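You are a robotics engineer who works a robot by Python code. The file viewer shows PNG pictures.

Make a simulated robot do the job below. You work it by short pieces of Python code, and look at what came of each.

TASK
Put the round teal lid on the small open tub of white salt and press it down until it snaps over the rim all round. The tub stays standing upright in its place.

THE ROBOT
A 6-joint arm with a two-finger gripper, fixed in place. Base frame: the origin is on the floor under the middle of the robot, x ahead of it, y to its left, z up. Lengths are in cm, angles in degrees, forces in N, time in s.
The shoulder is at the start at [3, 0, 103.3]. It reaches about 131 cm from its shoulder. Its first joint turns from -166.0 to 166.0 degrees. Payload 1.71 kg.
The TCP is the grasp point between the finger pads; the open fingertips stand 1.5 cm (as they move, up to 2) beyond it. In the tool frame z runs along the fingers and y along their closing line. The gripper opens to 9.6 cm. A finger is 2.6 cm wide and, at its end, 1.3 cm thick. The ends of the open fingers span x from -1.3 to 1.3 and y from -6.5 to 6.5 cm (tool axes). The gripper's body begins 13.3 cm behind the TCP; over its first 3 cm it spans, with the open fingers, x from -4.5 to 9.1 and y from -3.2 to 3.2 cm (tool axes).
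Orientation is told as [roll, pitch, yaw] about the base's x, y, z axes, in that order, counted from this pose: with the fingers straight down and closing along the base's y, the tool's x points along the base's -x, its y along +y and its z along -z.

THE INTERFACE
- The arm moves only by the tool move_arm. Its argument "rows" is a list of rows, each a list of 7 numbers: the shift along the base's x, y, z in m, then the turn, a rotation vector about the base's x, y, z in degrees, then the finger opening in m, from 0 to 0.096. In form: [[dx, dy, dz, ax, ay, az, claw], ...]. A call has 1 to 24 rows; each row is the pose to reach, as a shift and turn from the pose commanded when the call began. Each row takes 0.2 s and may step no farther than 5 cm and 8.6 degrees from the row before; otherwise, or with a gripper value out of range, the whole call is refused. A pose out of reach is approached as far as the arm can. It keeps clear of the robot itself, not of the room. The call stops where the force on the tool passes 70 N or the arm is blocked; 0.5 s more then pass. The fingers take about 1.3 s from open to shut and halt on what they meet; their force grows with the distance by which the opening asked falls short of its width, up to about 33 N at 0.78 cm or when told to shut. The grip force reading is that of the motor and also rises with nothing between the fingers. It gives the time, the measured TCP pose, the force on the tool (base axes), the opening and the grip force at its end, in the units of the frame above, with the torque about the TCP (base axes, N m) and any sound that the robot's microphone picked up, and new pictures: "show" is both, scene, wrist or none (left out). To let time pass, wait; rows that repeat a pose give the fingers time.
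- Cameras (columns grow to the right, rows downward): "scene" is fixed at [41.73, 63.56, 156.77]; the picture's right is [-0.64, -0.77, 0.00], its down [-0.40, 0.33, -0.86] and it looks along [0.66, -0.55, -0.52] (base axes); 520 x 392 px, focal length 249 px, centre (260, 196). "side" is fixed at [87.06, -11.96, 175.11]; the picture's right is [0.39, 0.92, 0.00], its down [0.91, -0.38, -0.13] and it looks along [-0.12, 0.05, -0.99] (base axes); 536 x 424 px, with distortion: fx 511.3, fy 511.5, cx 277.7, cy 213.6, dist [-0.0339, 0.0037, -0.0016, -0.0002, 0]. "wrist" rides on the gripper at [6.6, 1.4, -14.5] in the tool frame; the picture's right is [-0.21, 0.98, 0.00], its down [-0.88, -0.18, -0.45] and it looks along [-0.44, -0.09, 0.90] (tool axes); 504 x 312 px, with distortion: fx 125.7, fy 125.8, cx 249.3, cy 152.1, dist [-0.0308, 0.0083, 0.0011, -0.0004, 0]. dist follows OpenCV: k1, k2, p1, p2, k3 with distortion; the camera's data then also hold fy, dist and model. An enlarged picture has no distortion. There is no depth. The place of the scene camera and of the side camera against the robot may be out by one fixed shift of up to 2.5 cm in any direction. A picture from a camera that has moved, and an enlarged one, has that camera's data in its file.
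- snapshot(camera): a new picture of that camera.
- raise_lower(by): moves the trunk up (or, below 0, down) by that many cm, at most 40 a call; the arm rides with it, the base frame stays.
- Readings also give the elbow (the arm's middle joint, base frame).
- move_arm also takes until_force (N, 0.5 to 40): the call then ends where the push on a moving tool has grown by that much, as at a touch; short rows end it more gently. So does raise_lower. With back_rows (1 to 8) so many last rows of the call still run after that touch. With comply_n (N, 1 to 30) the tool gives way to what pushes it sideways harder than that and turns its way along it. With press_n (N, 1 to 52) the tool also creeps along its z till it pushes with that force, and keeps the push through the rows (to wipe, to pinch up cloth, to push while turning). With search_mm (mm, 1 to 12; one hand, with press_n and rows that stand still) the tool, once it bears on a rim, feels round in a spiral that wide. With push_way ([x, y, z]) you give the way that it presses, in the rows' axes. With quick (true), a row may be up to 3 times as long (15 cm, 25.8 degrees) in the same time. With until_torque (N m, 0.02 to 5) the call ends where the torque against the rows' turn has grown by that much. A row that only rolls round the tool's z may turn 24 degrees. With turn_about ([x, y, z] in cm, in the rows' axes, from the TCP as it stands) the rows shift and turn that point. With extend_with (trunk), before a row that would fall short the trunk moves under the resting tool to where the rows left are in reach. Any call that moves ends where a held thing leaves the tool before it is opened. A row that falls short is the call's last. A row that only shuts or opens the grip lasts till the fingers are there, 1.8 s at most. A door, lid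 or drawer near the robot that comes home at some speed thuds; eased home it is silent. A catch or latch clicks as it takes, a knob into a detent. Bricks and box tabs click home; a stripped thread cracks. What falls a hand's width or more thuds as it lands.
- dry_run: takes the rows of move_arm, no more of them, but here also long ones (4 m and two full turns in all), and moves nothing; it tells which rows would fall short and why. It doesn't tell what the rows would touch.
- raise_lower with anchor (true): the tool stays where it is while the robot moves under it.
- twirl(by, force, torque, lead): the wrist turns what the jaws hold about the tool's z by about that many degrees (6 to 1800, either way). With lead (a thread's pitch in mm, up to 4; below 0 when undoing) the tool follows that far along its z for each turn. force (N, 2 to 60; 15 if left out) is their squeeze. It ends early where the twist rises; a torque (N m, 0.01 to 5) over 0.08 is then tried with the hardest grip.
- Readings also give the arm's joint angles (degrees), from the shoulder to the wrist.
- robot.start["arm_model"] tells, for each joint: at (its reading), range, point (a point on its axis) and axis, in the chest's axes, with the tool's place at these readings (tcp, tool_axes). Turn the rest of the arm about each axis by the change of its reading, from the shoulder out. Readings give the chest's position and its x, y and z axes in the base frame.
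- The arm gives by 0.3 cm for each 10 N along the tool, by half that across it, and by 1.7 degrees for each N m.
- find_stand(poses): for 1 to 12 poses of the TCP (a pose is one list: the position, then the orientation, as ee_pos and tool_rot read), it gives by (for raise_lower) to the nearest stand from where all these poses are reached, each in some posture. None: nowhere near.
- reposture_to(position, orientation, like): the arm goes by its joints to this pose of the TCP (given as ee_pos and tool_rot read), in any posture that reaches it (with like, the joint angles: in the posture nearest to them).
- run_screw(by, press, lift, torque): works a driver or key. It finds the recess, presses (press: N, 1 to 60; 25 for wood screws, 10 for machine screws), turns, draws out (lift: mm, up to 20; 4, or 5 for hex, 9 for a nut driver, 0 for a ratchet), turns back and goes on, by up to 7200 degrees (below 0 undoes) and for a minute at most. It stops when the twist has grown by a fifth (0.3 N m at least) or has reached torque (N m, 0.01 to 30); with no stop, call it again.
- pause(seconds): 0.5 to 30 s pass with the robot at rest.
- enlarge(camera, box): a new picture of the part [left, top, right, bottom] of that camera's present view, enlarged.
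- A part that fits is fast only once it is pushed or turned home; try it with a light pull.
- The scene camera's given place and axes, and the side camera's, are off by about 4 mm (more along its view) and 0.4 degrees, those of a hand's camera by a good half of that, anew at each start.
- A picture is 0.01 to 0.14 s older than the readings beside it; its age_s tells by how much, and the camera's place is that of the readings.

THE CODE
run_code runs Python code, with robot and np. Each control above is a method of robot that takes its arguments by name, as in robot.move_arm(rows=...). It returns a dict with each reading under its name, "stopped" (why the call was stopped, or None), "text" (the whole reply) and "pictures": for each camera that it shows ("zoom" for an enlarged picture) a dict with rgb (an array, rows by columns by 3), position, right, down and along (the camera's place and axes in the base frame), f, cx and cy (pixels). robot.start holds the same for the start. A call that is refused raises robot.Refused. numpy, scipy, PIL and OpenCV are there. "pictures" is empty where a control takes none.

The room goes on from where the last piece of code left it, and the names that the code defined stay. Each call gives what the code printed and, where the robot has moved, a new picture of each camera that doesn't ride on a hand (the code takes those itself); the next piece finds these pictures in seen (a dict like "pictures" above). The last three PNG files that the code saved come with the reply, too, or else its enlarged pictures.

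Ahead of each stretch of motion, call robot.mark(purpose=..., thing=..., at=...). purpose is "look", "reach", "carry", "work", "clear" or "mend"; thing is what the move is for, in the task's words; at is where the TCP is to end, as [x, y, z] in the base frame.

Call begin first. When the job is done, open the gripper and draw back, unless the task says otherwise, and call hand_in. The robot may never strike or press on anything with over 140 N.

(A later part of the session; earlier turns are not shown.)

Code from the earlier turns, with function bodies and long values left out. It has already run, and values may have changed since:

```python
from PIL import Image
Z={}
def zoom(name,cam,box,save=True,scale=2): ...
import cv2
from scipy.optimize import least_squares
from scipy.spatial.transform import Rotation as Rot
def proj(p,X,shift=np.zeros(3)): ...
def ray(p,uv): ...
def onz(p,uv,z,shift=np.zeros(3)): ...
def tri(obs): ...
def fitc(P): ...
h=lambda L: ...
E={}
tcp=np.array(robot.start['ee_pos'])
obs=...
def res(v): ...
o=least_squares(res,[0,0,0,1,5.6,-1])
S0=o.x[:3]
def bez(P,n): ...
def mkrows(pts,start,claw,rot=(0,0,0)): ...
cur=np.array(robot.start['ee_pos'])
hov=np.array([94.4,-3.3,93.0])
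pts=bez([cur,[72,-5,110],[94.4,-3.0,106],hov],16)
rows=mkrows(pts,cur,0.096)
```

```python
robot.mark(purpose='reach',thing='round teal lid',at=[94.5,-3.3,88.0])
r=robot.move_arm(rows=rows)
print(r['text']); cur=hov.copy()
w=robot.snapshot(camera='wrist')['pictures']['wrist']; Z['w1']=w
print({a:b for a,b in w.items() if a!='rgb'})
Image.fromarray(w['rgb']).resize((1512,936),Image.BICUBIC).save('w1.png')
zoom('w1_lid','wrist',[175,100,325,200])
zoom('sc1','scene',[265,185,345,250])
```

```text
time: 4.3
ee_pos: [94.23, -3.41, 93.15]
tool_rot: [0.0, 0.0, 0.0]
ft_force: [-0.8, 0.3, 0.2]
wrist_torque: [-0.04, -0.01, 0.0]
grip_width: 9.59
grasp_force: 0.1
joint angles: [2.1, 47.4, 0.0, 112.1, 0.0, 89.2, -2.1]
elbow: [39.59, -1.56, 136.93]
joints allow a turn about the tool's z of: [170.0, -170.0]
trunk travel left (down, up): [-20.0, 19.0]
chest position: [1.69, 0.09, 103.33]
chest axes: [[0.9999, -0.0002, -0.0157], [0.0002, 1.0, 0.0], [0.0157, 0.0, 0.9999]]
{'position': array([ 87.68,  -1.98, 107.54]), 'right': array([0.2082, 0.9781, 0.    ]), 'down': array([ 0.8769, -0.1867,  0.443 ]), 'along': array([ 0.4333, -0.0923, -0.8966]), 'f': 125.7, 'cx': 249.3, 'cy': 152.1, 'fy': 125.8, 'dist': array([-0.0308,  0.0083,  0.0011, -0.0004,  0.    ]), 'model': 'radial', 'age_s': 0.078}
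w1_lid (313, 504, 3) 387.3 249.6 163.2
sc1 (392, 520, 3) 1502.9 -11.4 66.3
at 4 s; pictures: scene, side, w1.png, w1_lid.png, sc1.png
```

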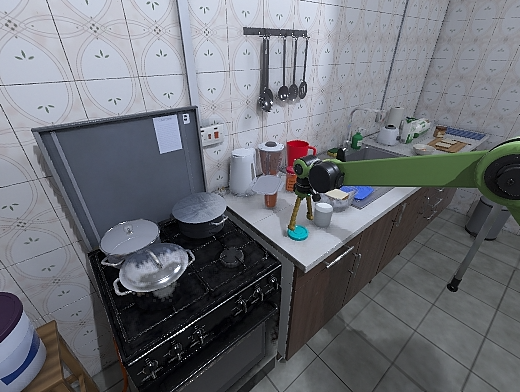

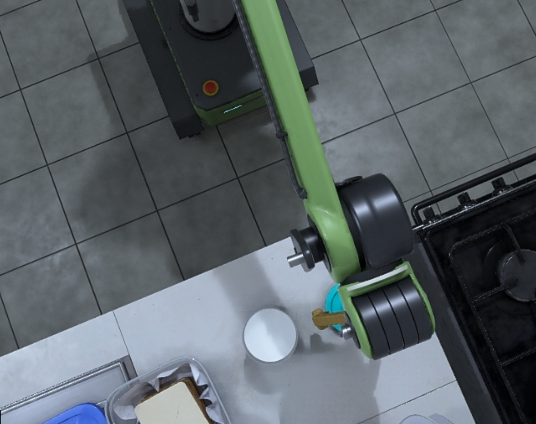

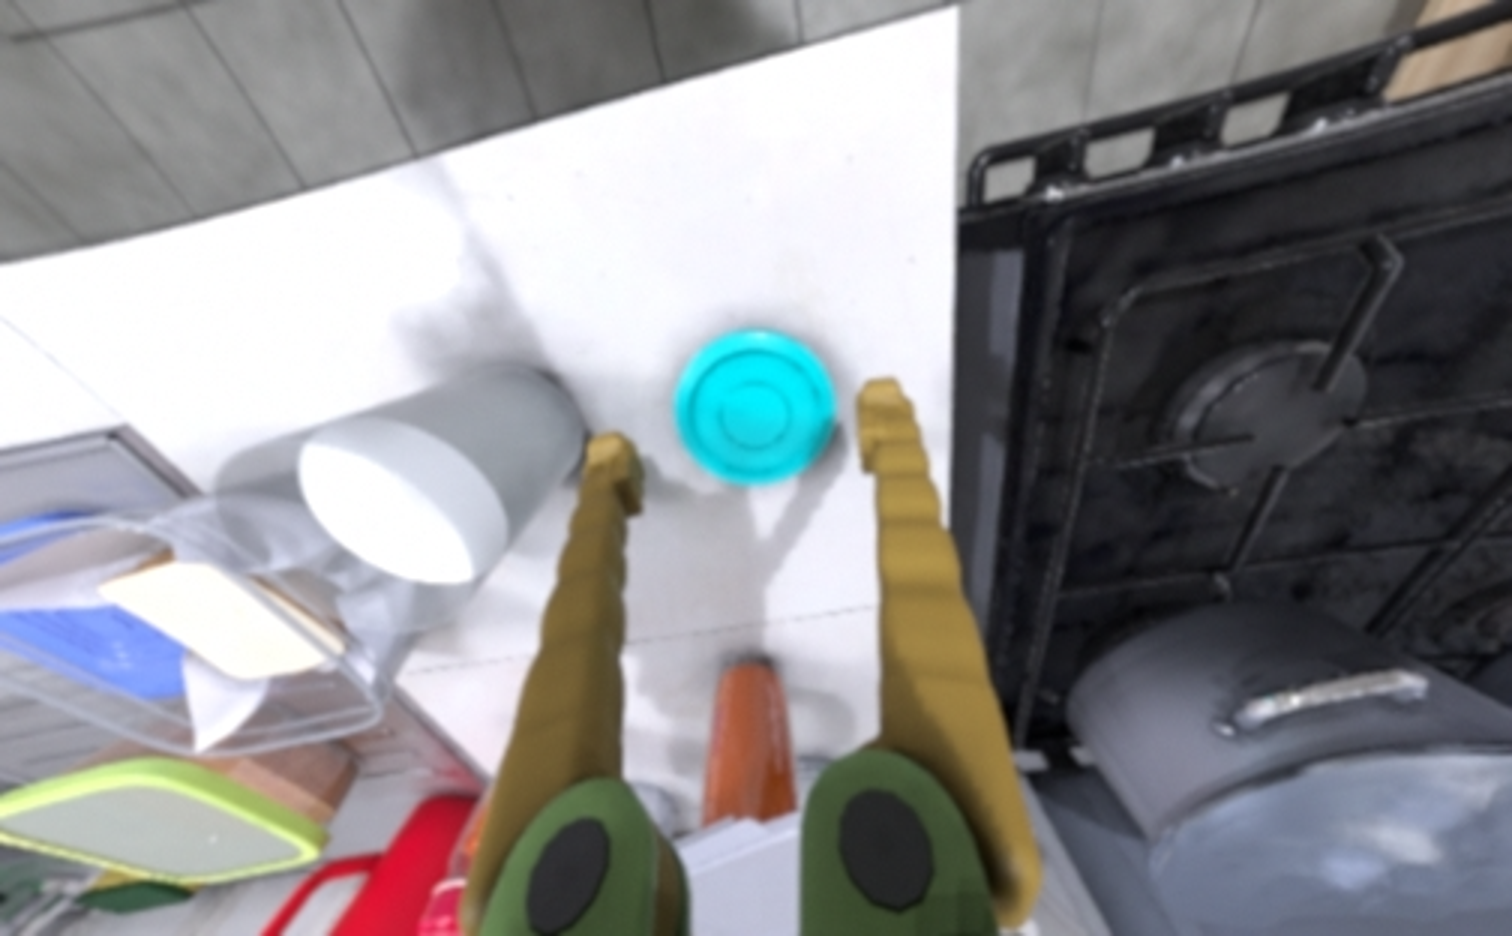

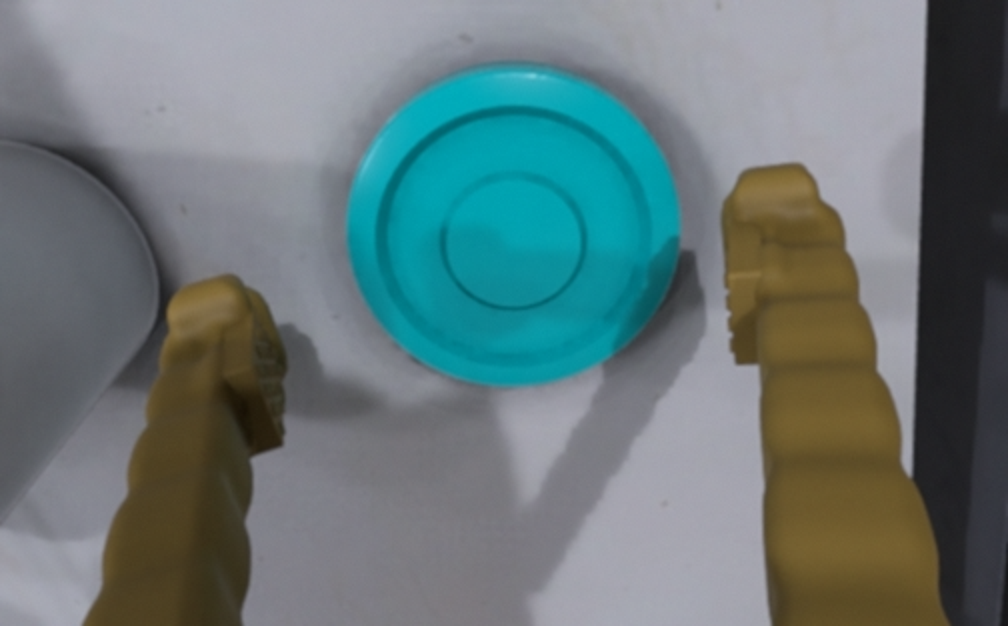

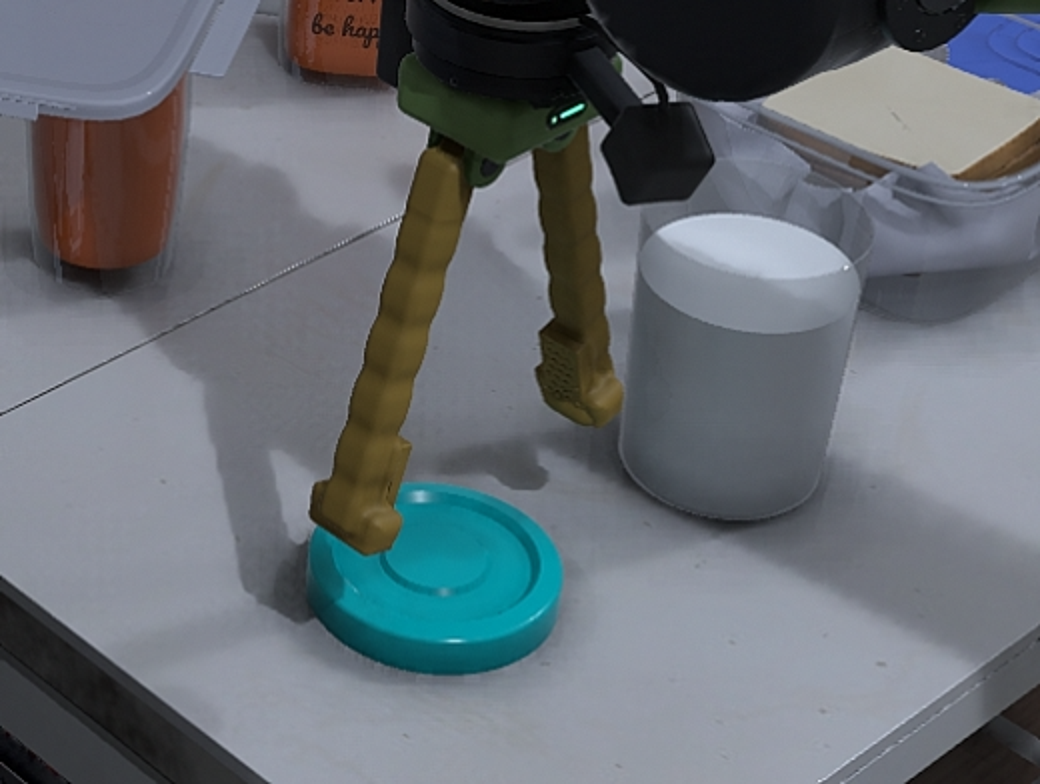

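```python
print(robot.pause.__doc__ if robot.pause.__doc__ else '')
def circ(c,r,n=360,nrm=None):
    t=np.linspace(0,2*np.pi,n,endpoint=False)
    P=np.stack([r*np.cos(t),r*np.sin(t),0*t],1)
    if nrm is not None: P=Rot.from_rotvec(np.radians([nrm[0],nrm[1],0])).apply(P)
    return P+np.array(c)
def overlay(name,curves,out=None,scale=2,pts=None):
    p=Z[name]; im=cv2.resize(p['rgb'],None,fx=scale,fy=scale,interpolation=cv2.INTER_CUBIC)
    for C in curves:
        for u in (proj(p,C))*scale-0.5:
            if np.isfinite(u).all(): cv2.circle(im,(int(round(u[0])),int(round(u[1]))),1,(255,0,0),-1)
    Image.fromarray(im).save((out or name+'_o')+'.png')
zoom('w1_lidz','wrist',[207,107,297,163])
zoom('w1_tub','wrist',[55,115,205,215])
zoom('side1','side',[290,275,390,350])
E['lidin_w1']=h([(376,240),(651,235),(514,106),(514,366),(415,146),(612,146)])
for z in np.arange(87,89,.25): print(z,fitc(onz(Z['w1_lid'],E['lidin_w1'],z)))
```

```text
w1_lidz (313, 504, 3) 696.2 236.5 252.1
w1_tub (313, 504, 3) 383.5 623.0 116.7
side1 (421, 536, 3) 2726.8 -65.9 -319.1
87.0 (array([95.23080841, -3.18666163]), np.float64(3.854241922142891), np.float64(0.008422367369229336))
87.25 (array([95.1389047, -3.1719749]), np.float64(3.8073305063432463), np.float64(0.008319855595012972))
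87.5 (array([95.047001  , -3.15728817]), np.float64(3.760419090543208), np.float64(0.008217343820797859))
87.75 (array([94.95509729, -3.14260145]), np.float64(3.7135076747439935), np.float64(0.0081148320465899))
88.0 (array([94.86319359, -3.12791472]), np.float64(3.6665962589418135), np.float64(0.008012320272377131))
88.25 (array([94.77128988, -3.11322799]), np.float64(3.6196848431426423), np.float64(0.007909808498163659))
88.5 (array([94.67938618, -3.09854126]), np.float64(3.5727734273430807), np.float64(0.007807296723951483))
88.75 (array([94.58748247, -3.08385453]), np.float64(3.5258620115411747), np.float64(0.007704784949739191))
at 4 s; pictures: w1_lidz.png, w1_tub.png, side1.png
```

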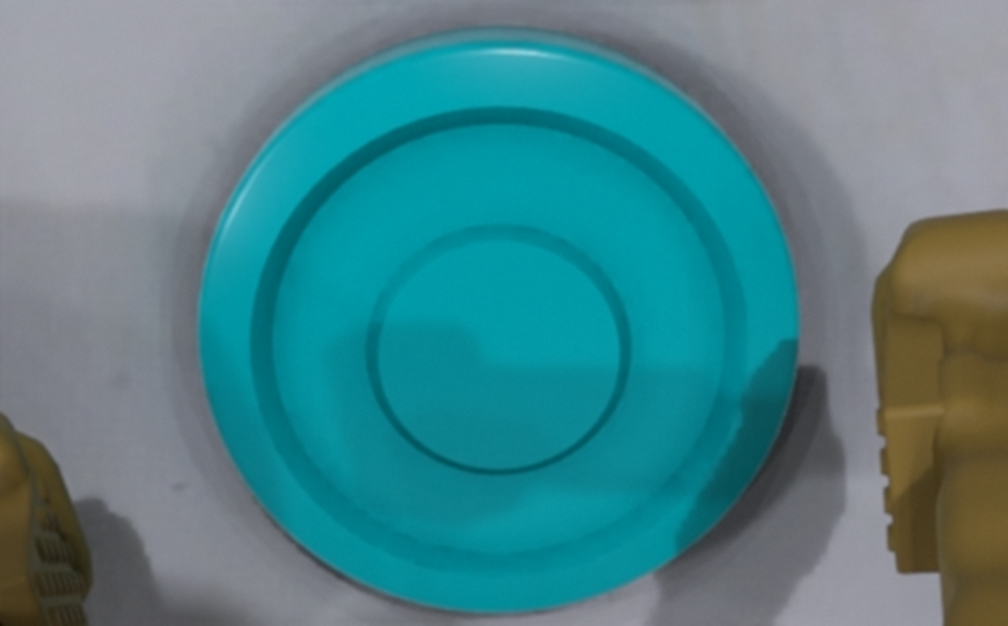

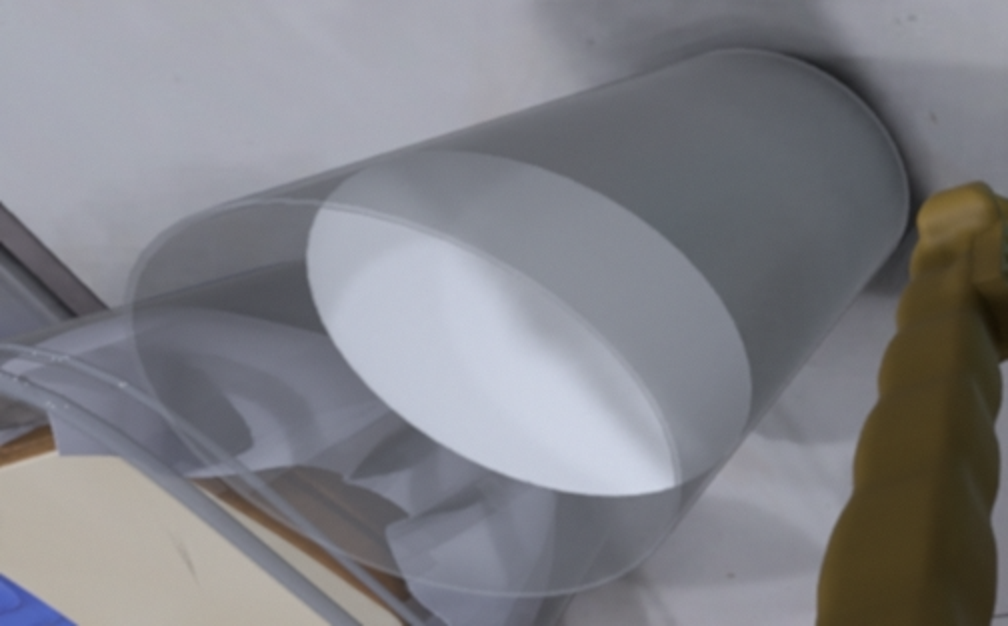

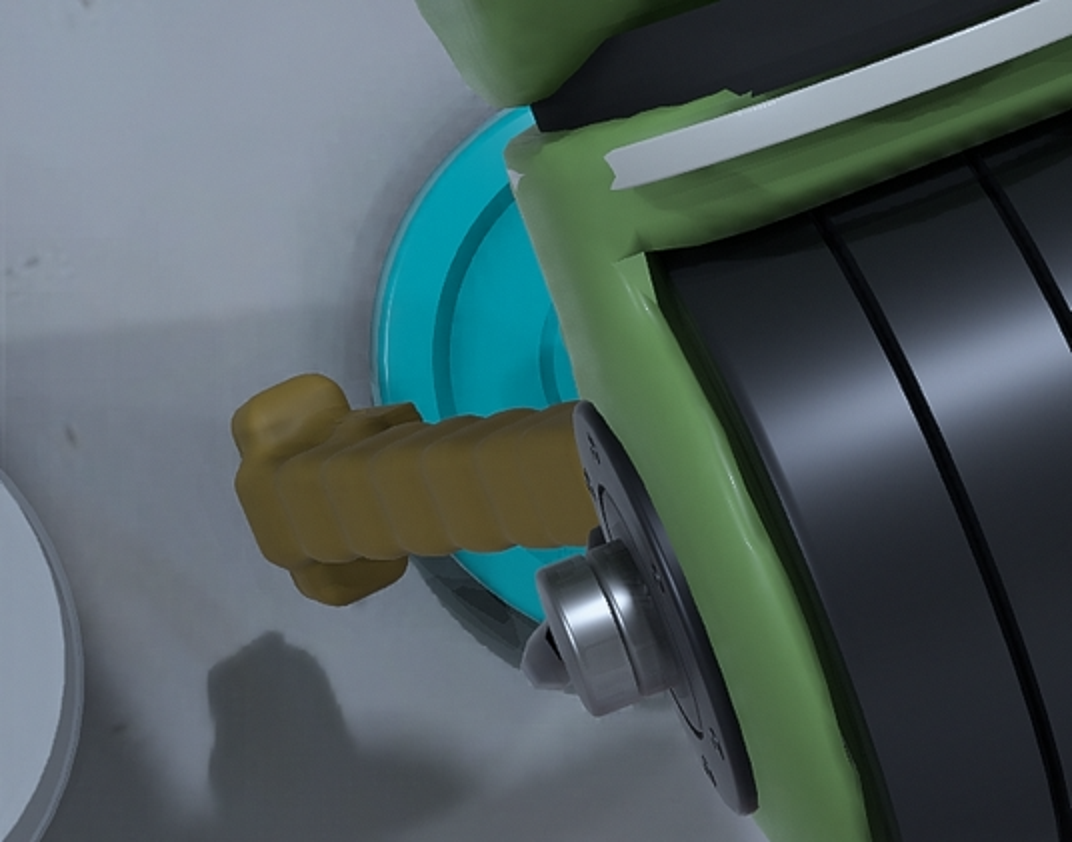

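```python
tcp1=np.array(r['ee_pos'])
obs=[('sc1',(377,529),(-1,1)),('sc1',(328,503),(1,1)),('sc1',(600,402),(-1,-1)),
     ('side1',(290,412),(-1,-1)),('side1',(347,570),(1,-1))]
def res(v):
    s=v[:3];a,b,c=v[3:6];rr=[]
    for n,uv,(sx,sy) in obs:
        X=tcp1+[sx*a,sy*b,c]
        p=Z[n]; sh=np.zeros(3) if n[0]=='w' else s
        d=np.linalg.norm(X-p['position'])
        rr+=list((proj(p,X,sh)[0]-np.array(uv)/2)/p['f']*d)
    rr+=[(c+0.9)*5]
    return rr
o=least_squares(res,[0,0,0,1,5.6,-1]); print(o.x.round(2),np.round(o.fun,2))
S1=o.x[:3]
print('lid',np.array([95.53,-2.04,89.28])+S1,'tub',np.array([93.8,-16.07,98.6])+S1)
E['salt_w1']=h([(306,258),(322,205),(370,168),(450,151),(560,176),(660,237),(725,312),(751,392),(735,455),(680,486),(620,495),(540,485),(440,441),(360,377),(320,318)])
E['rim_w1']=h([(126,305),(150,245),(210,208),(290,197),(400,218),(500,259),(600,332),(660,407),(681,480),(665,540),(610,582),(520,596),(400,574)])
for z in np.arange(94,96,.25): print('salt',z,fitc(onz(Z['w1_tub'],E['salt_w1'],z)))
for z in np.arange(96.5,98,.25): print('rim',z,fitc(onz(Z['w1_tub'],E['rim_w1'],z)))
E['lidin_w1z']=h([(250,340),(747,335),(498,106),(498,574),(320,176),(676,176)])
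E['lidout_w1z']=h([(199,325),(800,325),(498,613),(280,530),(718,527)])
for z in np.arange(87.5,88.5,.25): print(z,fitc(onz(Z['w1_lidz'],E['lidin_w1z'],z)),fitc(onz(Z['w1_lidz'],E['lidout_w1z'],z-.15)))
# finger lobes in wrist view at assumed depth
for zz in (-0.5,-0.9):
    A=onz(Z['w1_lid'],h([(772,190),(208,305)]),tcp1[2]+zz)-tcp1; print(A.round(2),A.mean(0).round(2))
# pad top corners
for zz in (1.0,1.3,1.6):
    A=onz(Z['w1_lid'],h([(727,273),(737,363),(250,373),(283,446)]),tcp1[2]+zz)-tcp1; print(A.round(2),A.mean(0).round(2))
```

```text
[-0.57 -1.01 -1.89  1.13  5.67 -0.9 ] [-0.01  0.11  0.   -0.11  0.06  0.02 -0.01  0.12  0.06 -0.08  0.  ]
lid [94.96031612 -3.04901633 87.38541269] tub [ 93.23031612 -17.07901633  96.70541269]
salt 94.0 (array([ 93.67418368, -18.57724918]), np.float64(4.3177403832991414), np.float64(0.04913333235521059))
salt 94.25 (array([ 93.56350821, -18.27080071]), np.float64(4.238018441214083), np.float64(0.048226143796214926))
salt 94.5 (array([ 93.45283274, -17.96435224]), np.float64(4.158296499130323), np.float64(0.047318955237212725))
salt 94.75 (array([ 93.34215726, -17.65790377]), np.float64(4.078574557045081), np.float64(0.04641176667821931))
salt 95.0 (array([ 93.23148179, -17.3514553 ]), np.float64(3.998852614960237), np.float64(0.045504578119222566))
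salt 95.25 (array([ 93.12080631, -17.04500683]), np.float64(3.919130672875931), np.float64(0.04459738956022784))
salt 95.5 (array([ 93.01013084, -16.73855836]), np.float64(3.839408730791946), np.float64(0.043690201001227266))
salt 95.75 (array([ 92.89945536, -16.43210989]), np.float64(3.759686788707575), np.float64(0.042783012442228374))
rim 96.5 (array([ 93.707467 , -18.7174044]), np.float64(4.5396505193147005), np.float64(0.015145134533409524))
rim 96.75 (array([ 93.57097545, -18.33838709]), np.float64(4.436850462264647), np.float64(0.014802174059374415))
rim 97.0 (array([ 93.43448389, -17.95936978]), np.float64(4.334050405216979), np.float64(0.014459213585338113))
rim 97.25 (array([ 93.29799234, -17.58035247]), np.float64(4.231250348167565), np.float64(0.014116253111303477))
rim 97.5 (array([ 93.16150079, -17.20133516]), np.float64(4.128450291118948), np.float64(0.013773292637267875))
rim 97.75 (array([ 93.02500923, -16.82231785]), np.float64(4.025650234069703), np.float64(0.013430332163231208))
87.5 (array([95.01228748, -3.15535308]), np.float64(3.774138275906352), np.float64(0.011360189757183243)) (array([95.05436474, -3.14048583]), np.float64(4.608965126338449), np.float64(0.02997942837570223))
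87.75 (array([94.92081683, -3.14069049]), np.float64(3.727055712584562), np.float64(0.011218470823086414)) (array([94.96305264, -3.12611627]), np.float64(4.551895226309323), np.float64(0.029608212075855747))
88.0 (array([94.82934617, -3.1260279 ]), np.float64(3.679973149262334), np.float64(0.011076751888987693)) (array([94.87174055, -3.11174671]), np.float64(4.494825326282461), np.float64(0.02923699577599963))
88.25 (array([94.73787552, -3.11136531]), np.float64(3.6328905859412974), np.float64(0.01093503295489389)) (array([94.78042846, -3.09737715]), np.float64(4.437755426252318), np.float64(0.028865779476157975))
[[-1.17  5.78 -0.5 ]
 [-1.13 -6.02 -0.5 ]] [-1.15 -0.12 -0.5 ]
[[-1.02  5.9  -0.9 ]
 [-0.98 -6.22 -0.9 ]] [-1.   -0.16 -0.9 ]
[[-0.28  4.44  1.  ]
 [ 1.69  4.48  1.  ]
 [-0.1  -5.01  1.  ]
 [ 1.7  -4.94  1.  ]] [ 0.75 -0.26  1.  ]
[[-0.42  4.37  1.3 ]
 [ 1.5   4.41  1.3 ]
 [-0.24 -4.86  1.3 ]
 [ 1.52 -4.8   1.3 ]] [ 0.59 -0.22  1.3 ]
[[-0.56  4.3   1.6 ]
 [ 1.32  4.34  1.6 ]
 [-0.39 -4.72  1.6 ]
 [ 1.34 -4.66  1.6 ]] [ 0.43 -0.18  1.6 ]
at 4 s; pictures: none, as the robot has not moved
```

```python
robot.mark(purpose='reach',thing='round teal lid',at=[94.9,-3.05,88.1])
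d=[[0.3,0.17,-0.9],[0.58,0.32,-2.0],[0.65,0.35,-3.2],[0.65,0.35,-4.3],[0.65,0.35,-5.0]]
r=robot.move_arm(rows=mkrows(d,np.zeros(3),0.096),until_force=4)
print(r['text'])
zoom('w2','wrist',[175,105,325,205])
zoom('sc2','scene',[277,216,321,249])
zoom('side2','side',[290,275,390,350])
```

```text
time: 6.9
ee_pos: [94.85, -2.79, 88.0]
tool_rot: [0.0, 0.0, 0.0]
ft_force: [1.1, 0.1, 0.2]
wrist_torque: [0.01, 0.01, -0.01]
grip_width: 9.59
grasp_force: 0.0
joint angles: [1.8, 50.8, 0.0, 115.9, 0.0, 89.2, -1.8]
elbow: [41.74, -1.46, 134.81]
joints allow a turn about the tool's z of: [170.0, -170.0]
trunk travel left (down, up): [-20.0, 19.0]
chest position: [1.71, 0.09, 103.33]
chest axes: [[0.9999, -0.0001, -0.0159], [0.0001, 1.0, 0.0], [0.0159, 0.0, 0.9999]]
w2 (313, 504, 3) 387.3 249.4 147.4
sc2 (392, 520, 3) 2945.1 -200.9 -235.4
side2 (421, 536, 3) 2726.8 -65.9 -319.1
at 7 s; pictures: scene, side, w2.png, sc2.png, side2.png
```

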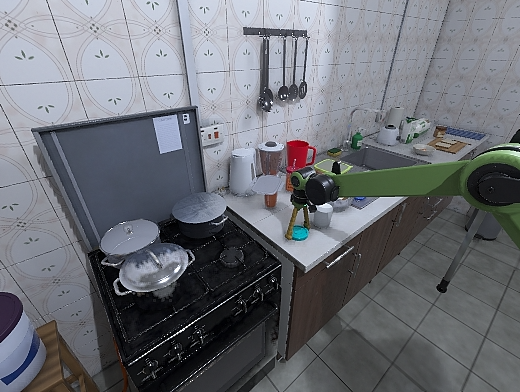

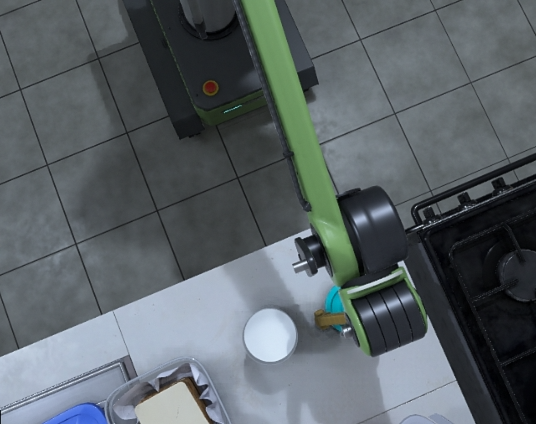

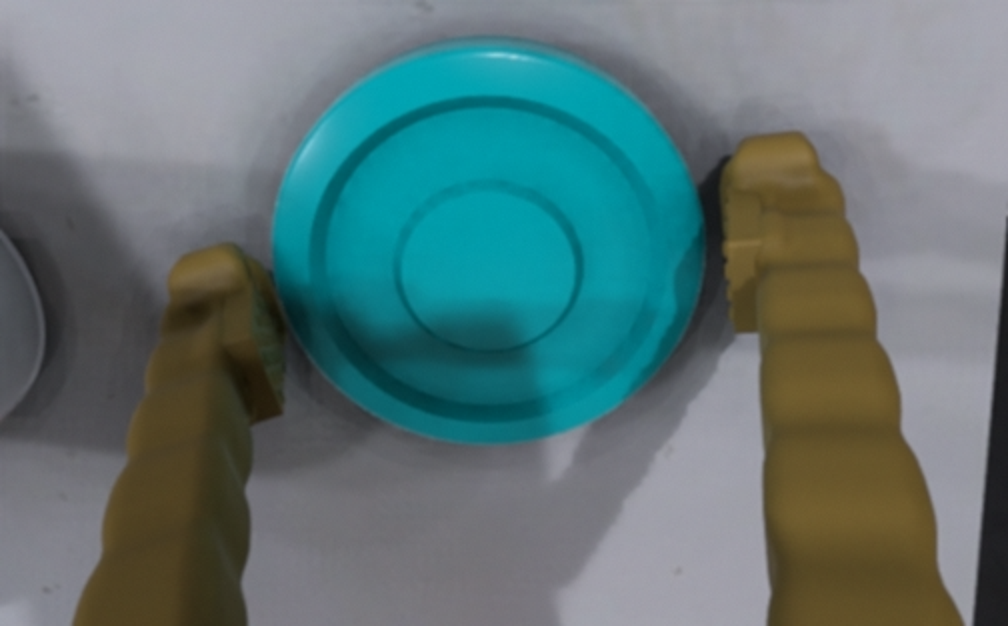

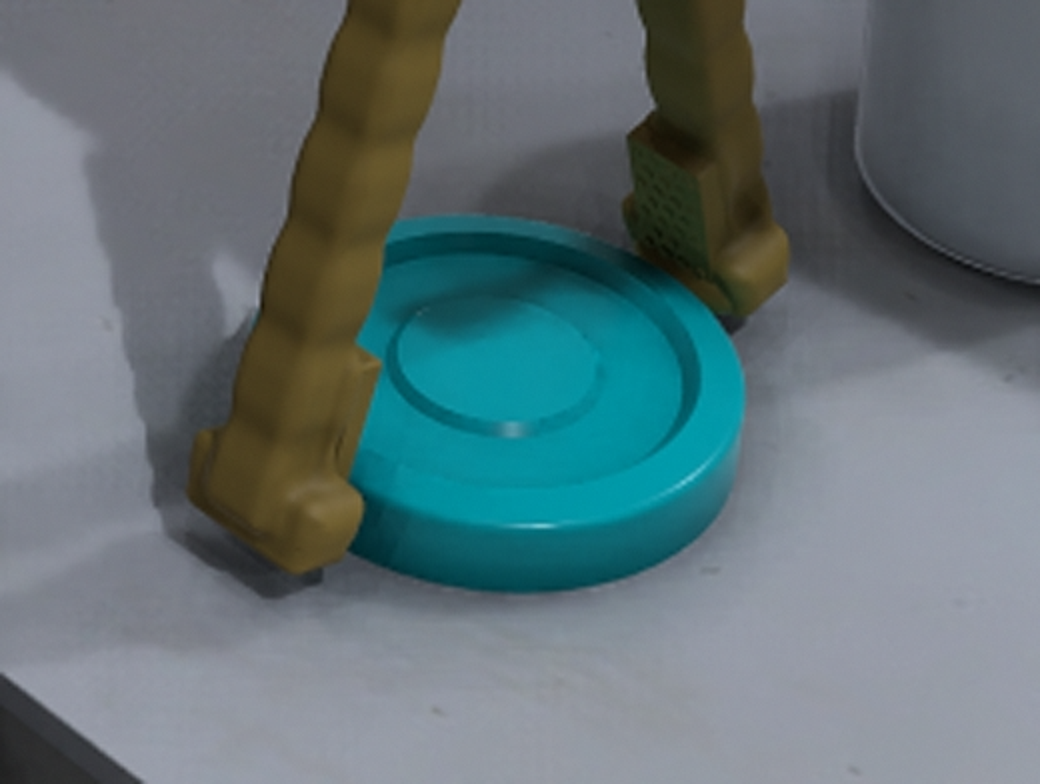

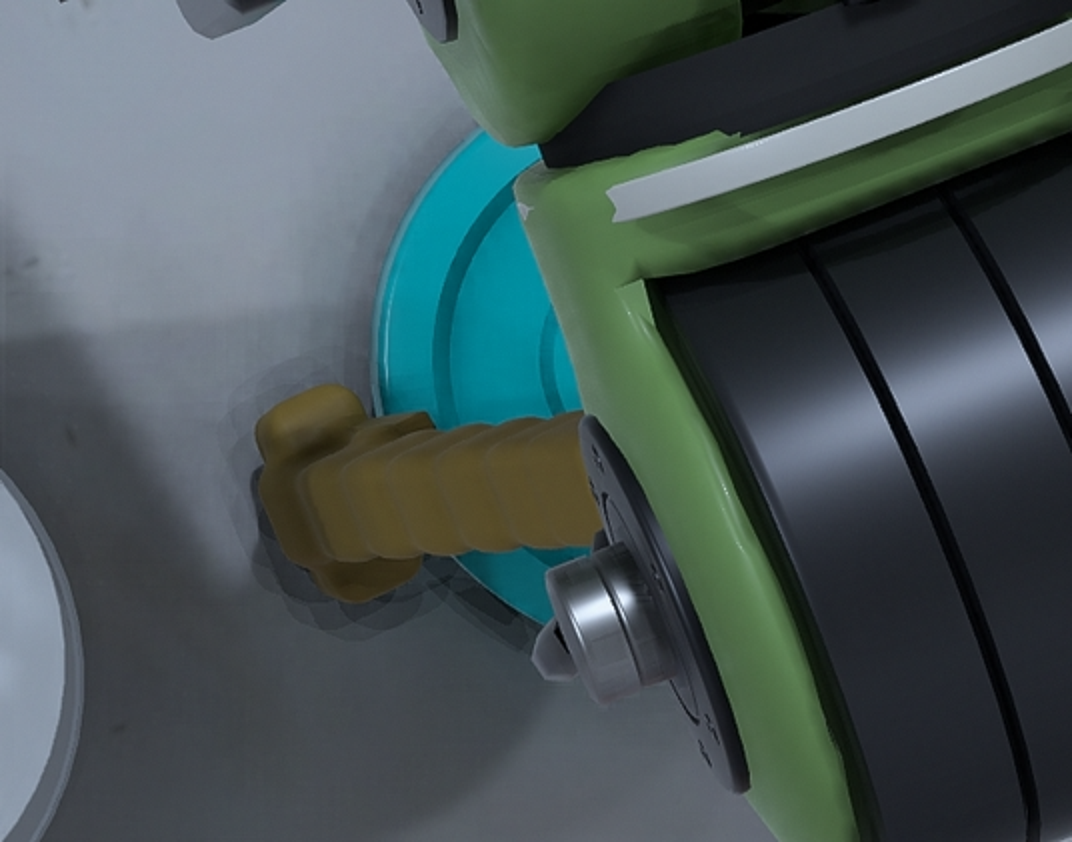

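```python
tcp2=np.array(r['ee_pos'])
obs=[('sc2',(322,520),(-1,1)),('sc2',(750,270),(-1,-1)),
     ('side2',(310,420),(-1,-1)),('side2',(364,568),(1,-1))]
tcp1_=tcp1; tcp1=tcp2
o=least_squares(res,[0,0,0,1,5.6,-1]); print(o.x.round(2),np.round(o.fun,2)); tcp1=tcp1_
S2=o.x[:3]
print('lid',np.array([95.53,-2.04,89.28])+S2,'tub',np.array([93.8,-16.07,98.6])+S2)
E['lidin_w2']=h([(310,260),(667,255),(489,95),(489,421),(362,142),(615,142)])
for z in np.arange(87.5,88.5,.25): print(z,fitc(onz(Z['w2'],E['lidin_w2'],z)))
# lowest corner of the near finger and its shadow
print(onz(Z['sc2'],h([(300,573)]),87.65),onz(Z['sc2'],h([(275,598)]),87.65))
for z in (87.65,88,88.3,88.6): print(z,onz(Z['sc2'],h([(300,573),(195,500),(745,313)]),z)+S2-tcp2)
print('table by lid bottom',[(z,np.round(fitc(onz(Z['sc_lid'],E['lidbot_sc'],z))[0],2)) for z in (87.5,87.6,87.7)])
```

```text
[-0.57 -0.79 -2.19  1.16  5.6  -0.9 ] [ 0.04  0.07  0.03 -0.05 -0.02  0.08  0.08 -0.03  0.  ]
lid [94.95908151 -2.83408756 87.08838089] tub [ 93.22908151 -16.86408756  96.40838089]
87.5 (array([94.97451293, -3.17888812]), np.float64(3.7794878774876555), np.float64(0.00786671928374937))
87.75 (array([94.86263939, -3.15099895]), np.float64(3.716327986487309), np.float64(0.007735256728873253))
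88.0 (array([94.75076584, -3.12310977]), np.float64(3.6531680954881183), np.float64(0.007603794173993897))
88.25 (array([94.6388923, -3.0952206]), np.float64(3.5900082044852306), np.float64(0.0074723316191170844))
[[94.89266628  3.41117983 87.65      ]] [[94.71018747  4.21783525 87.65      ]]
87.65 [[-0.52825222  5.40709228 -2.54161911]
 [ 2.04752528  5.44896215 -2.54161911]
 [-0.70795725 -6.18963856 -2.54161911]]
88 [[-0.79744975  5.71166529 -2.19161911]
 [ 1.7652849   5.75332316 -2.19161911]
 [-0.97624482 -5.82634367 -2.19161911]]
88.3 [[-1.02819049  5.97272788 -1.89161911]
 [ 1.52336457  6.01420402 -1.89161911]
 [-1.20620559 -5.51494805 -1.89161911]]
88.6 [[-1.25893123  6.23379047 -1.59161911]
 [ 1.28144424  6.27508488 -1.59161911]
 [-1.43616636 -5.20355243 -1.59161911]]
table by lid bottom [(87.5, array([95.56, -2.1 ])), (87.6, array([95.48, -2.01])), (87.7, array([95.41, -1.91]))]
at 7 s; pictures: none, as the robot has not moved
```

```python
robot.mark(purpose='reach',thing='round teal lid',at=[94.95,-2.95,87.4])
r=robot.move_arm(rows=mkrows([[0.04,-0.08,-0.35],[0.06,-0.12,-0.6]],np.zeros(3),0.096),until_force=3)
print(r['text'])
if not r['stopped']:
    r=robot.move_arm(rows=[[0,0,0,0,0,0,0.088],[0,0,0,0,0,0,0.080],[0,0,0,0,0,0,0.080]])
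    print(r['text'])
zoom('w3','wrist',[175,105,325,205])
zoom('sc3','scene',[277,216,321,249])
zoom('side3','side',[290,275,390,350])
```

```text
time: 7.8
ee_pos: [95.04, -2.99, 87.5]
tool_rot: [0.0, 0.0, 0.0]
ft_force: [0.6, -0.7, 0.5]
wrist_torque: [0.0, 0.03, 0.04]
grip_width: 9.59
grasp_force: 0.1
joint angles: [1.9, 51.3, 0.0, 116.1, 0.0, 89.2, -1.9]
elbow: [42.09, -1.51, 134.59]
joints allow a turn about the tool's z of: [170.0, -170.0]
trunk travel left (down, up): [-20.0, 19.0]
chest position: [1.72, 0.09, 103.33]
chest axes: [[0.9999, -0.0001, -0.016], [0.0001, 1.0, 0.0], [0.016, 0.0, 0.9999]]
time: 9.1
ee_pos: [95.02, -3.0, 87.55]
tool_rot: [0.0, 0.1, -0.1]
ft_force: [-0.6, -0.4, 1.6]
mean force: [-0.19, 0.0, 1.52]
wrist_torque: [-0.05, -0.02, -0.03]
grip_width: 9.15
grasp_force: 30.3
joint angles: [1.9, 51.3, 0.0, 116.1, 0.0, 89.3, -1.9]
elbow: [42.09, -1.51, 134.59]
joints allow a turn about the tool's z of: [170.0, -170.0]
trunk travel left (down, up): [-20.0, 19.0]
chest position: [1.7, 0.09, 103.33]
chest axes: [[0.9999, -0.0001, -0.0158], [0.0001, 1.0, 0.0], [0.0158, 0.0, 0.9999]]
w3 (313, 504, 3) 387.3 249.4 147.4
sc3 (392, 520, 3) 2945.1 -200.9 -235.4
side3 (421, 536, 3) 2726.8 -65.9 -319.1
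at 9 s; pictures: scene, side, w3.png, sc3.png, side3.png
```

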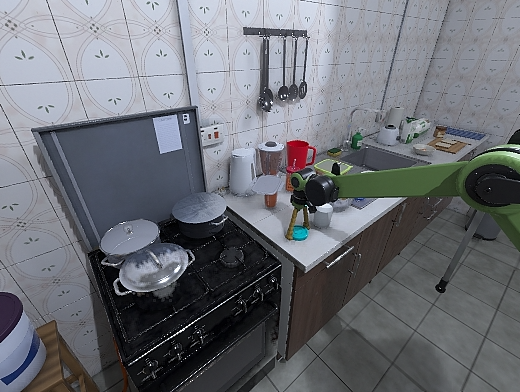

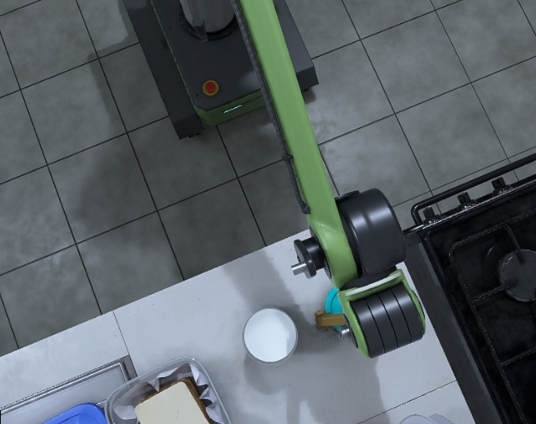

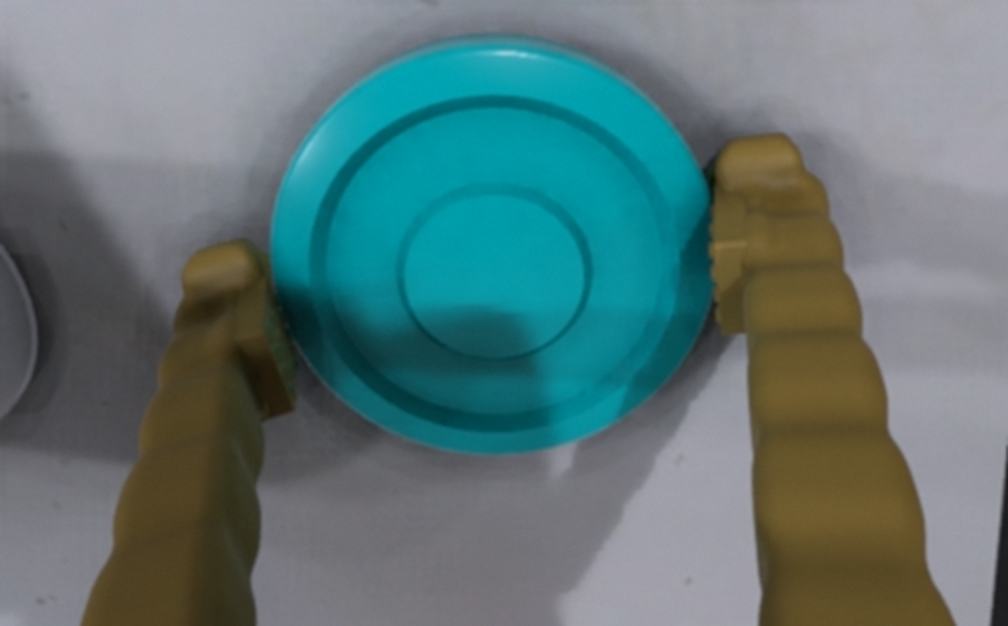

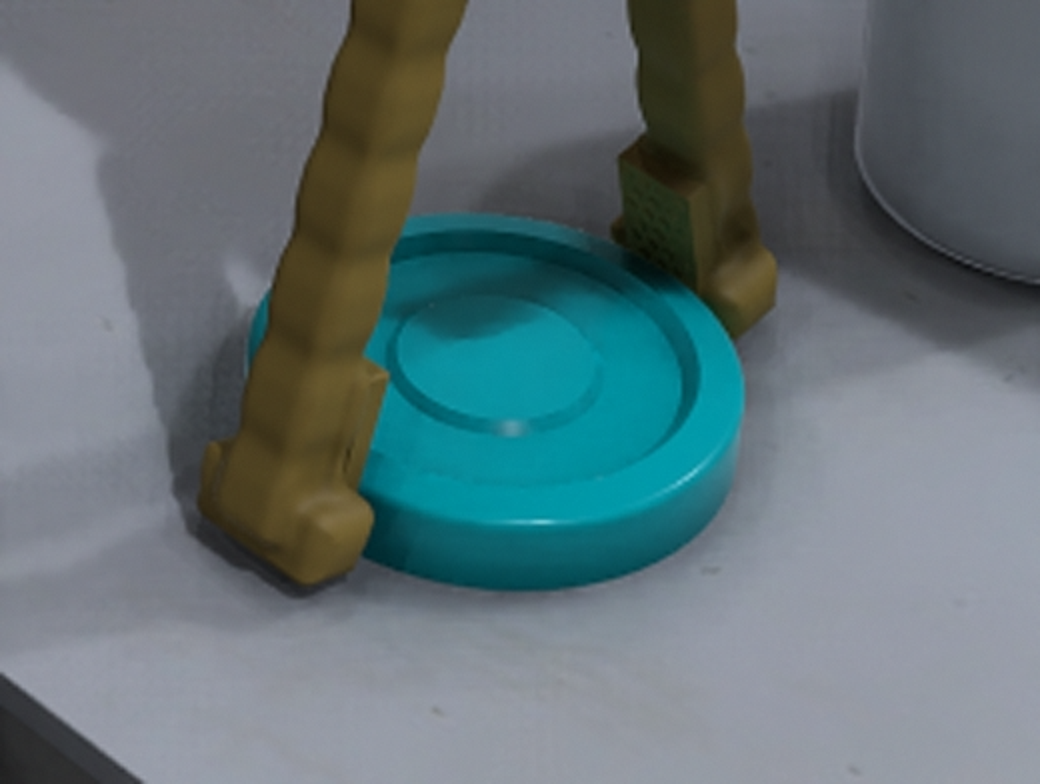

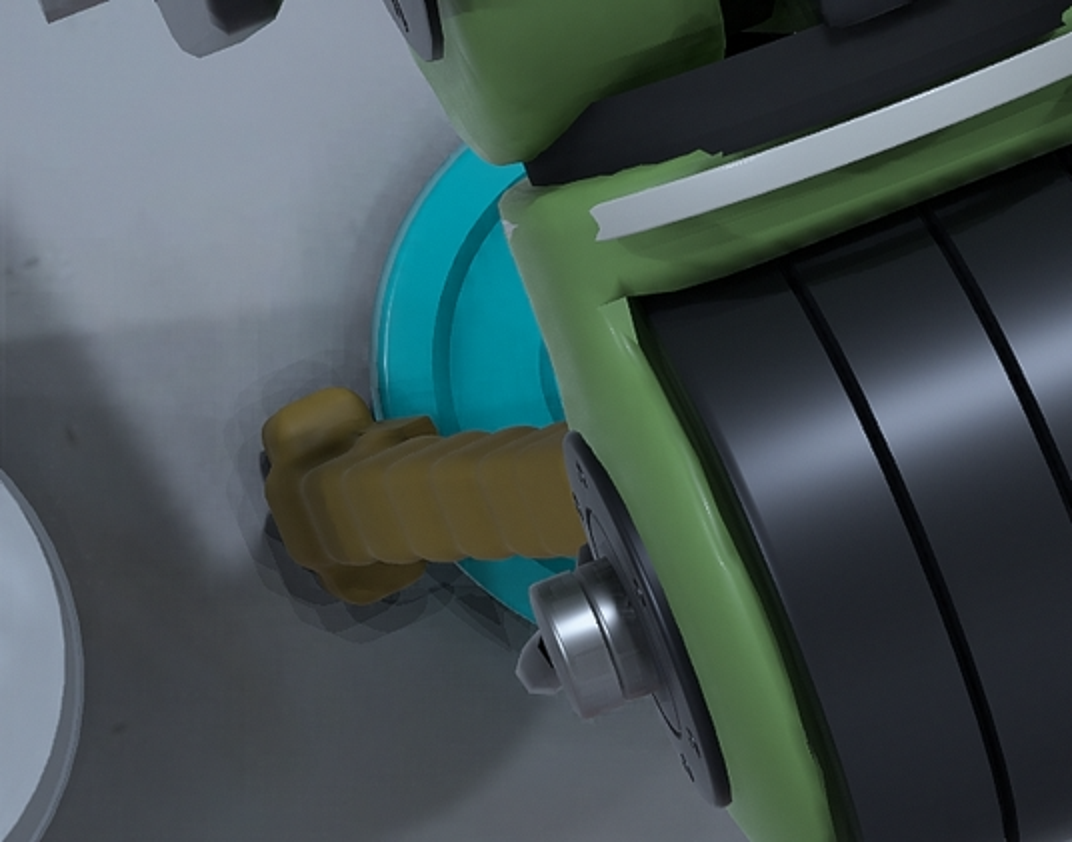

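```python
tcp3=np.array(r['ee_pos'])
goal=np.array([93.29,-17.03,100.0])
P=[tcp3,tcp3+[0,0,13],[95.0,-2.5,105.5],[93.4,-15.5,104.5],[93.29,-17.03,104],goal]
pts=bez(P,16); print(pts.round(1))
robot.mark(purpose='carry',thing='round teal lid',at=[93.29,-17.03,98.0])
r=robot.move_arm(rows=mkrows(pts,tcp3,0.080))
print(r['text'])
zoom('w4','wrist',[175,85,325,205])
zoom('sc4','scene',[298,184,350,233])
zoom('side4','side',[220,295,320,375])
```

```text
[[ 95.   -3.   88.4]
 [ 95.   -3.   89.5]
 [ 95.   -3.   91. ]
 [ 95.   -3.1  92.8]
 [ 95.   -3.2  94.8]
 [ 94.9  -3.5  97.1]
 [ 94.8  -4.3  99.3]
 [ 94.7  -5.6 101.3]
 [ 94.4  -7.6 102.8]
 [ 94.1  -9.8 103.5]
 [ 93.9 -12.  103.8]
 [ 93.6 -14.  103.6]
 [ 93.4 -15.7 103. ]
 [ 93.3 -16.7 101.9]
 [ 93.3 -17.  100.8]
 [ 93.3 -17.  100. ]]
time: 12.7
ee_pos: [93.25, -17.05, 99.92]
tool_rot: [0.1, 0.1, 0.0]
ft_force: [0.5, -0.9, -1.1]
wrist_torque: [0.02, -0.01, 0.02]
grip_width: 9.15
grasp_force: 30.2
joint angles: [11.0, 45.3, 0.0, 104.9, 0.2, 89.3, -11.0]
elbow: [37.71, -6.83, 138.39]
joints allow a turn about the tool's z of: [180.0, -160.0]
trunk travel left (down, up): [-20.0, 19.0]
chest position: [1.73, 0.09, 103.33]
chest axes: [[0.9999, -0.0001, -0.016], [0.0001, 1.0, 0.0], [0.016, 0.0, 0.9999]]
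w4 (313, 504, 3) 322.0 249.8 175.3
sc4 (392, 520, 3) 1993.6 -252.0 96.0
side4 (421, 536, 3) 2668.7 308.2 -425.6
at 13 s; pictures: scene, side, w4.png, sc4.png, side4.png
```

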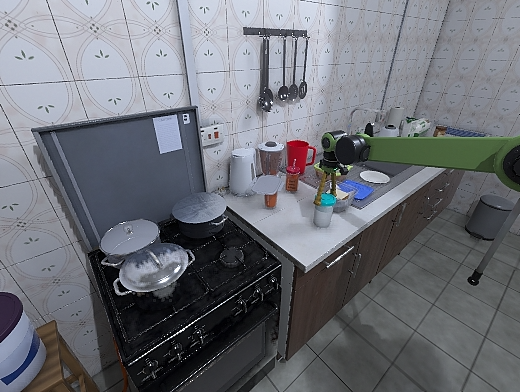

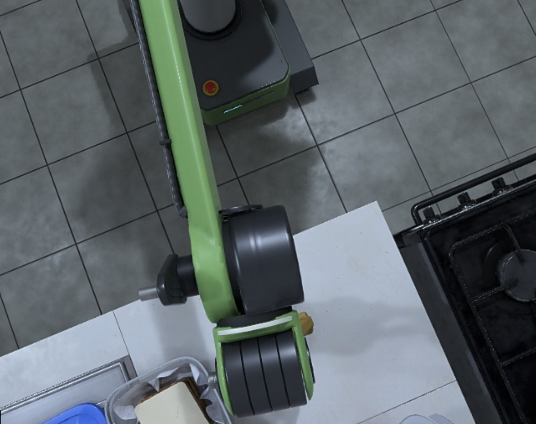

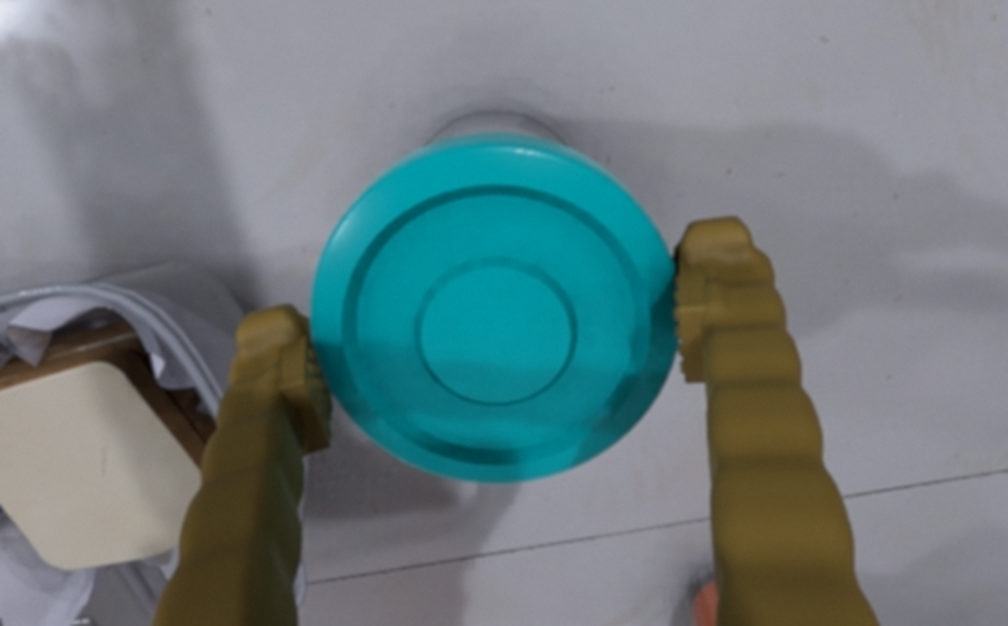

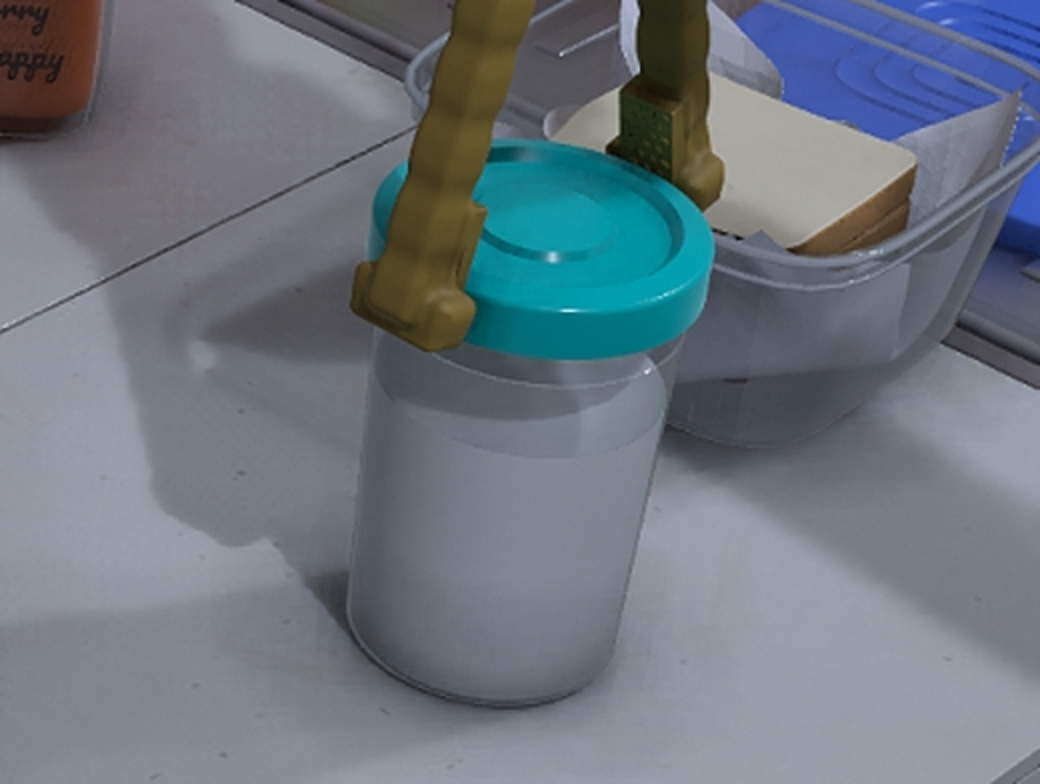

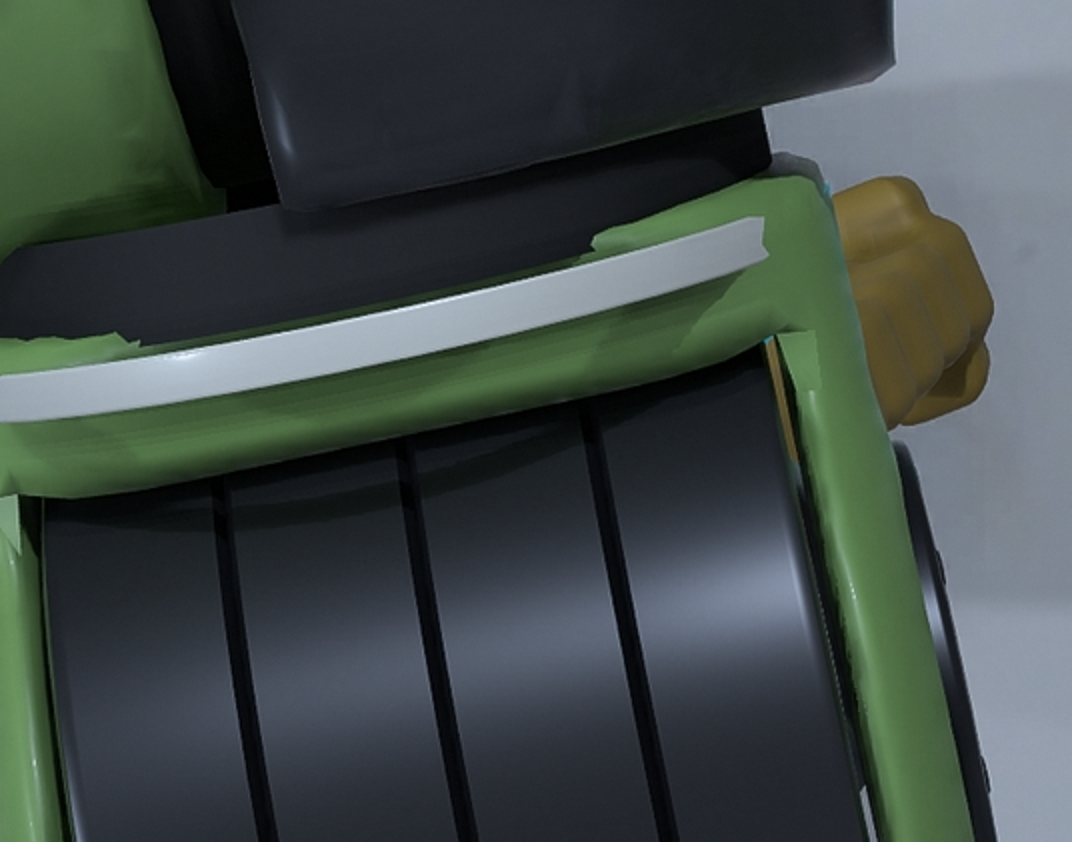

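```python
tcp4=np.array(r['ee_pos'])
p=zoom('sc4z','scene',[305,190,345,220],save=False)
p=zoom('w4z','wrist',[222,96,272,127],save=False)
dz=tcp4-tcp3
# scene-camera estimates of lid on the table and of the tub rim
cl,rl,_=fitc(onz(Z['sc_lid'],E['lidin_sc'],89.25)); cb,rb,_=fitc(onz(Z['sc_lid'],E['lidbot_sc'],87.6)); cr,rr_,_=fitc(onz(Z['sc_tub'],E['rim_sc'],98.6))
print(cl,rl,cb,rb,cr,rr_)
L=np.array([95.53,-2.04,89.27])+dz; print('pred lid',L)
overlay('sc4z',[circ(L,3.67,120),circ(L-[0,0,1.65],4.4,120),circ([93.8,-16.07,98.6],4.08,120),circ([93.8,-16.07,96.25],3.95,120)])
overlay('sc_lid',[circ([95.53,-2.04,89.27],3.67,120),circ([95.53,-2.04,87.62],4.4,120)])
im=Z['w4z']['rgb']; Image.fromarray(im).resize((1008,626),Image.BICUBIC).save('w4z.png')
```

```text
sc4z (392, 520, 3) 3239.6 -585.0 79.0
w4z (313, 504, 3) 1251.0 274.9 562.4
[95.57298619 -1.988598  ] 3.7007968560664293 [95.48332703 -2.00866999] 4.366192589767864 [ 93.82374073 -16.02741795] 4.035330871543088
pred lid [ 93.76 -16.09 101.64]
at 13 s; pictures: sc4z_o.png, sc_lid_o.png, w4z.png
```

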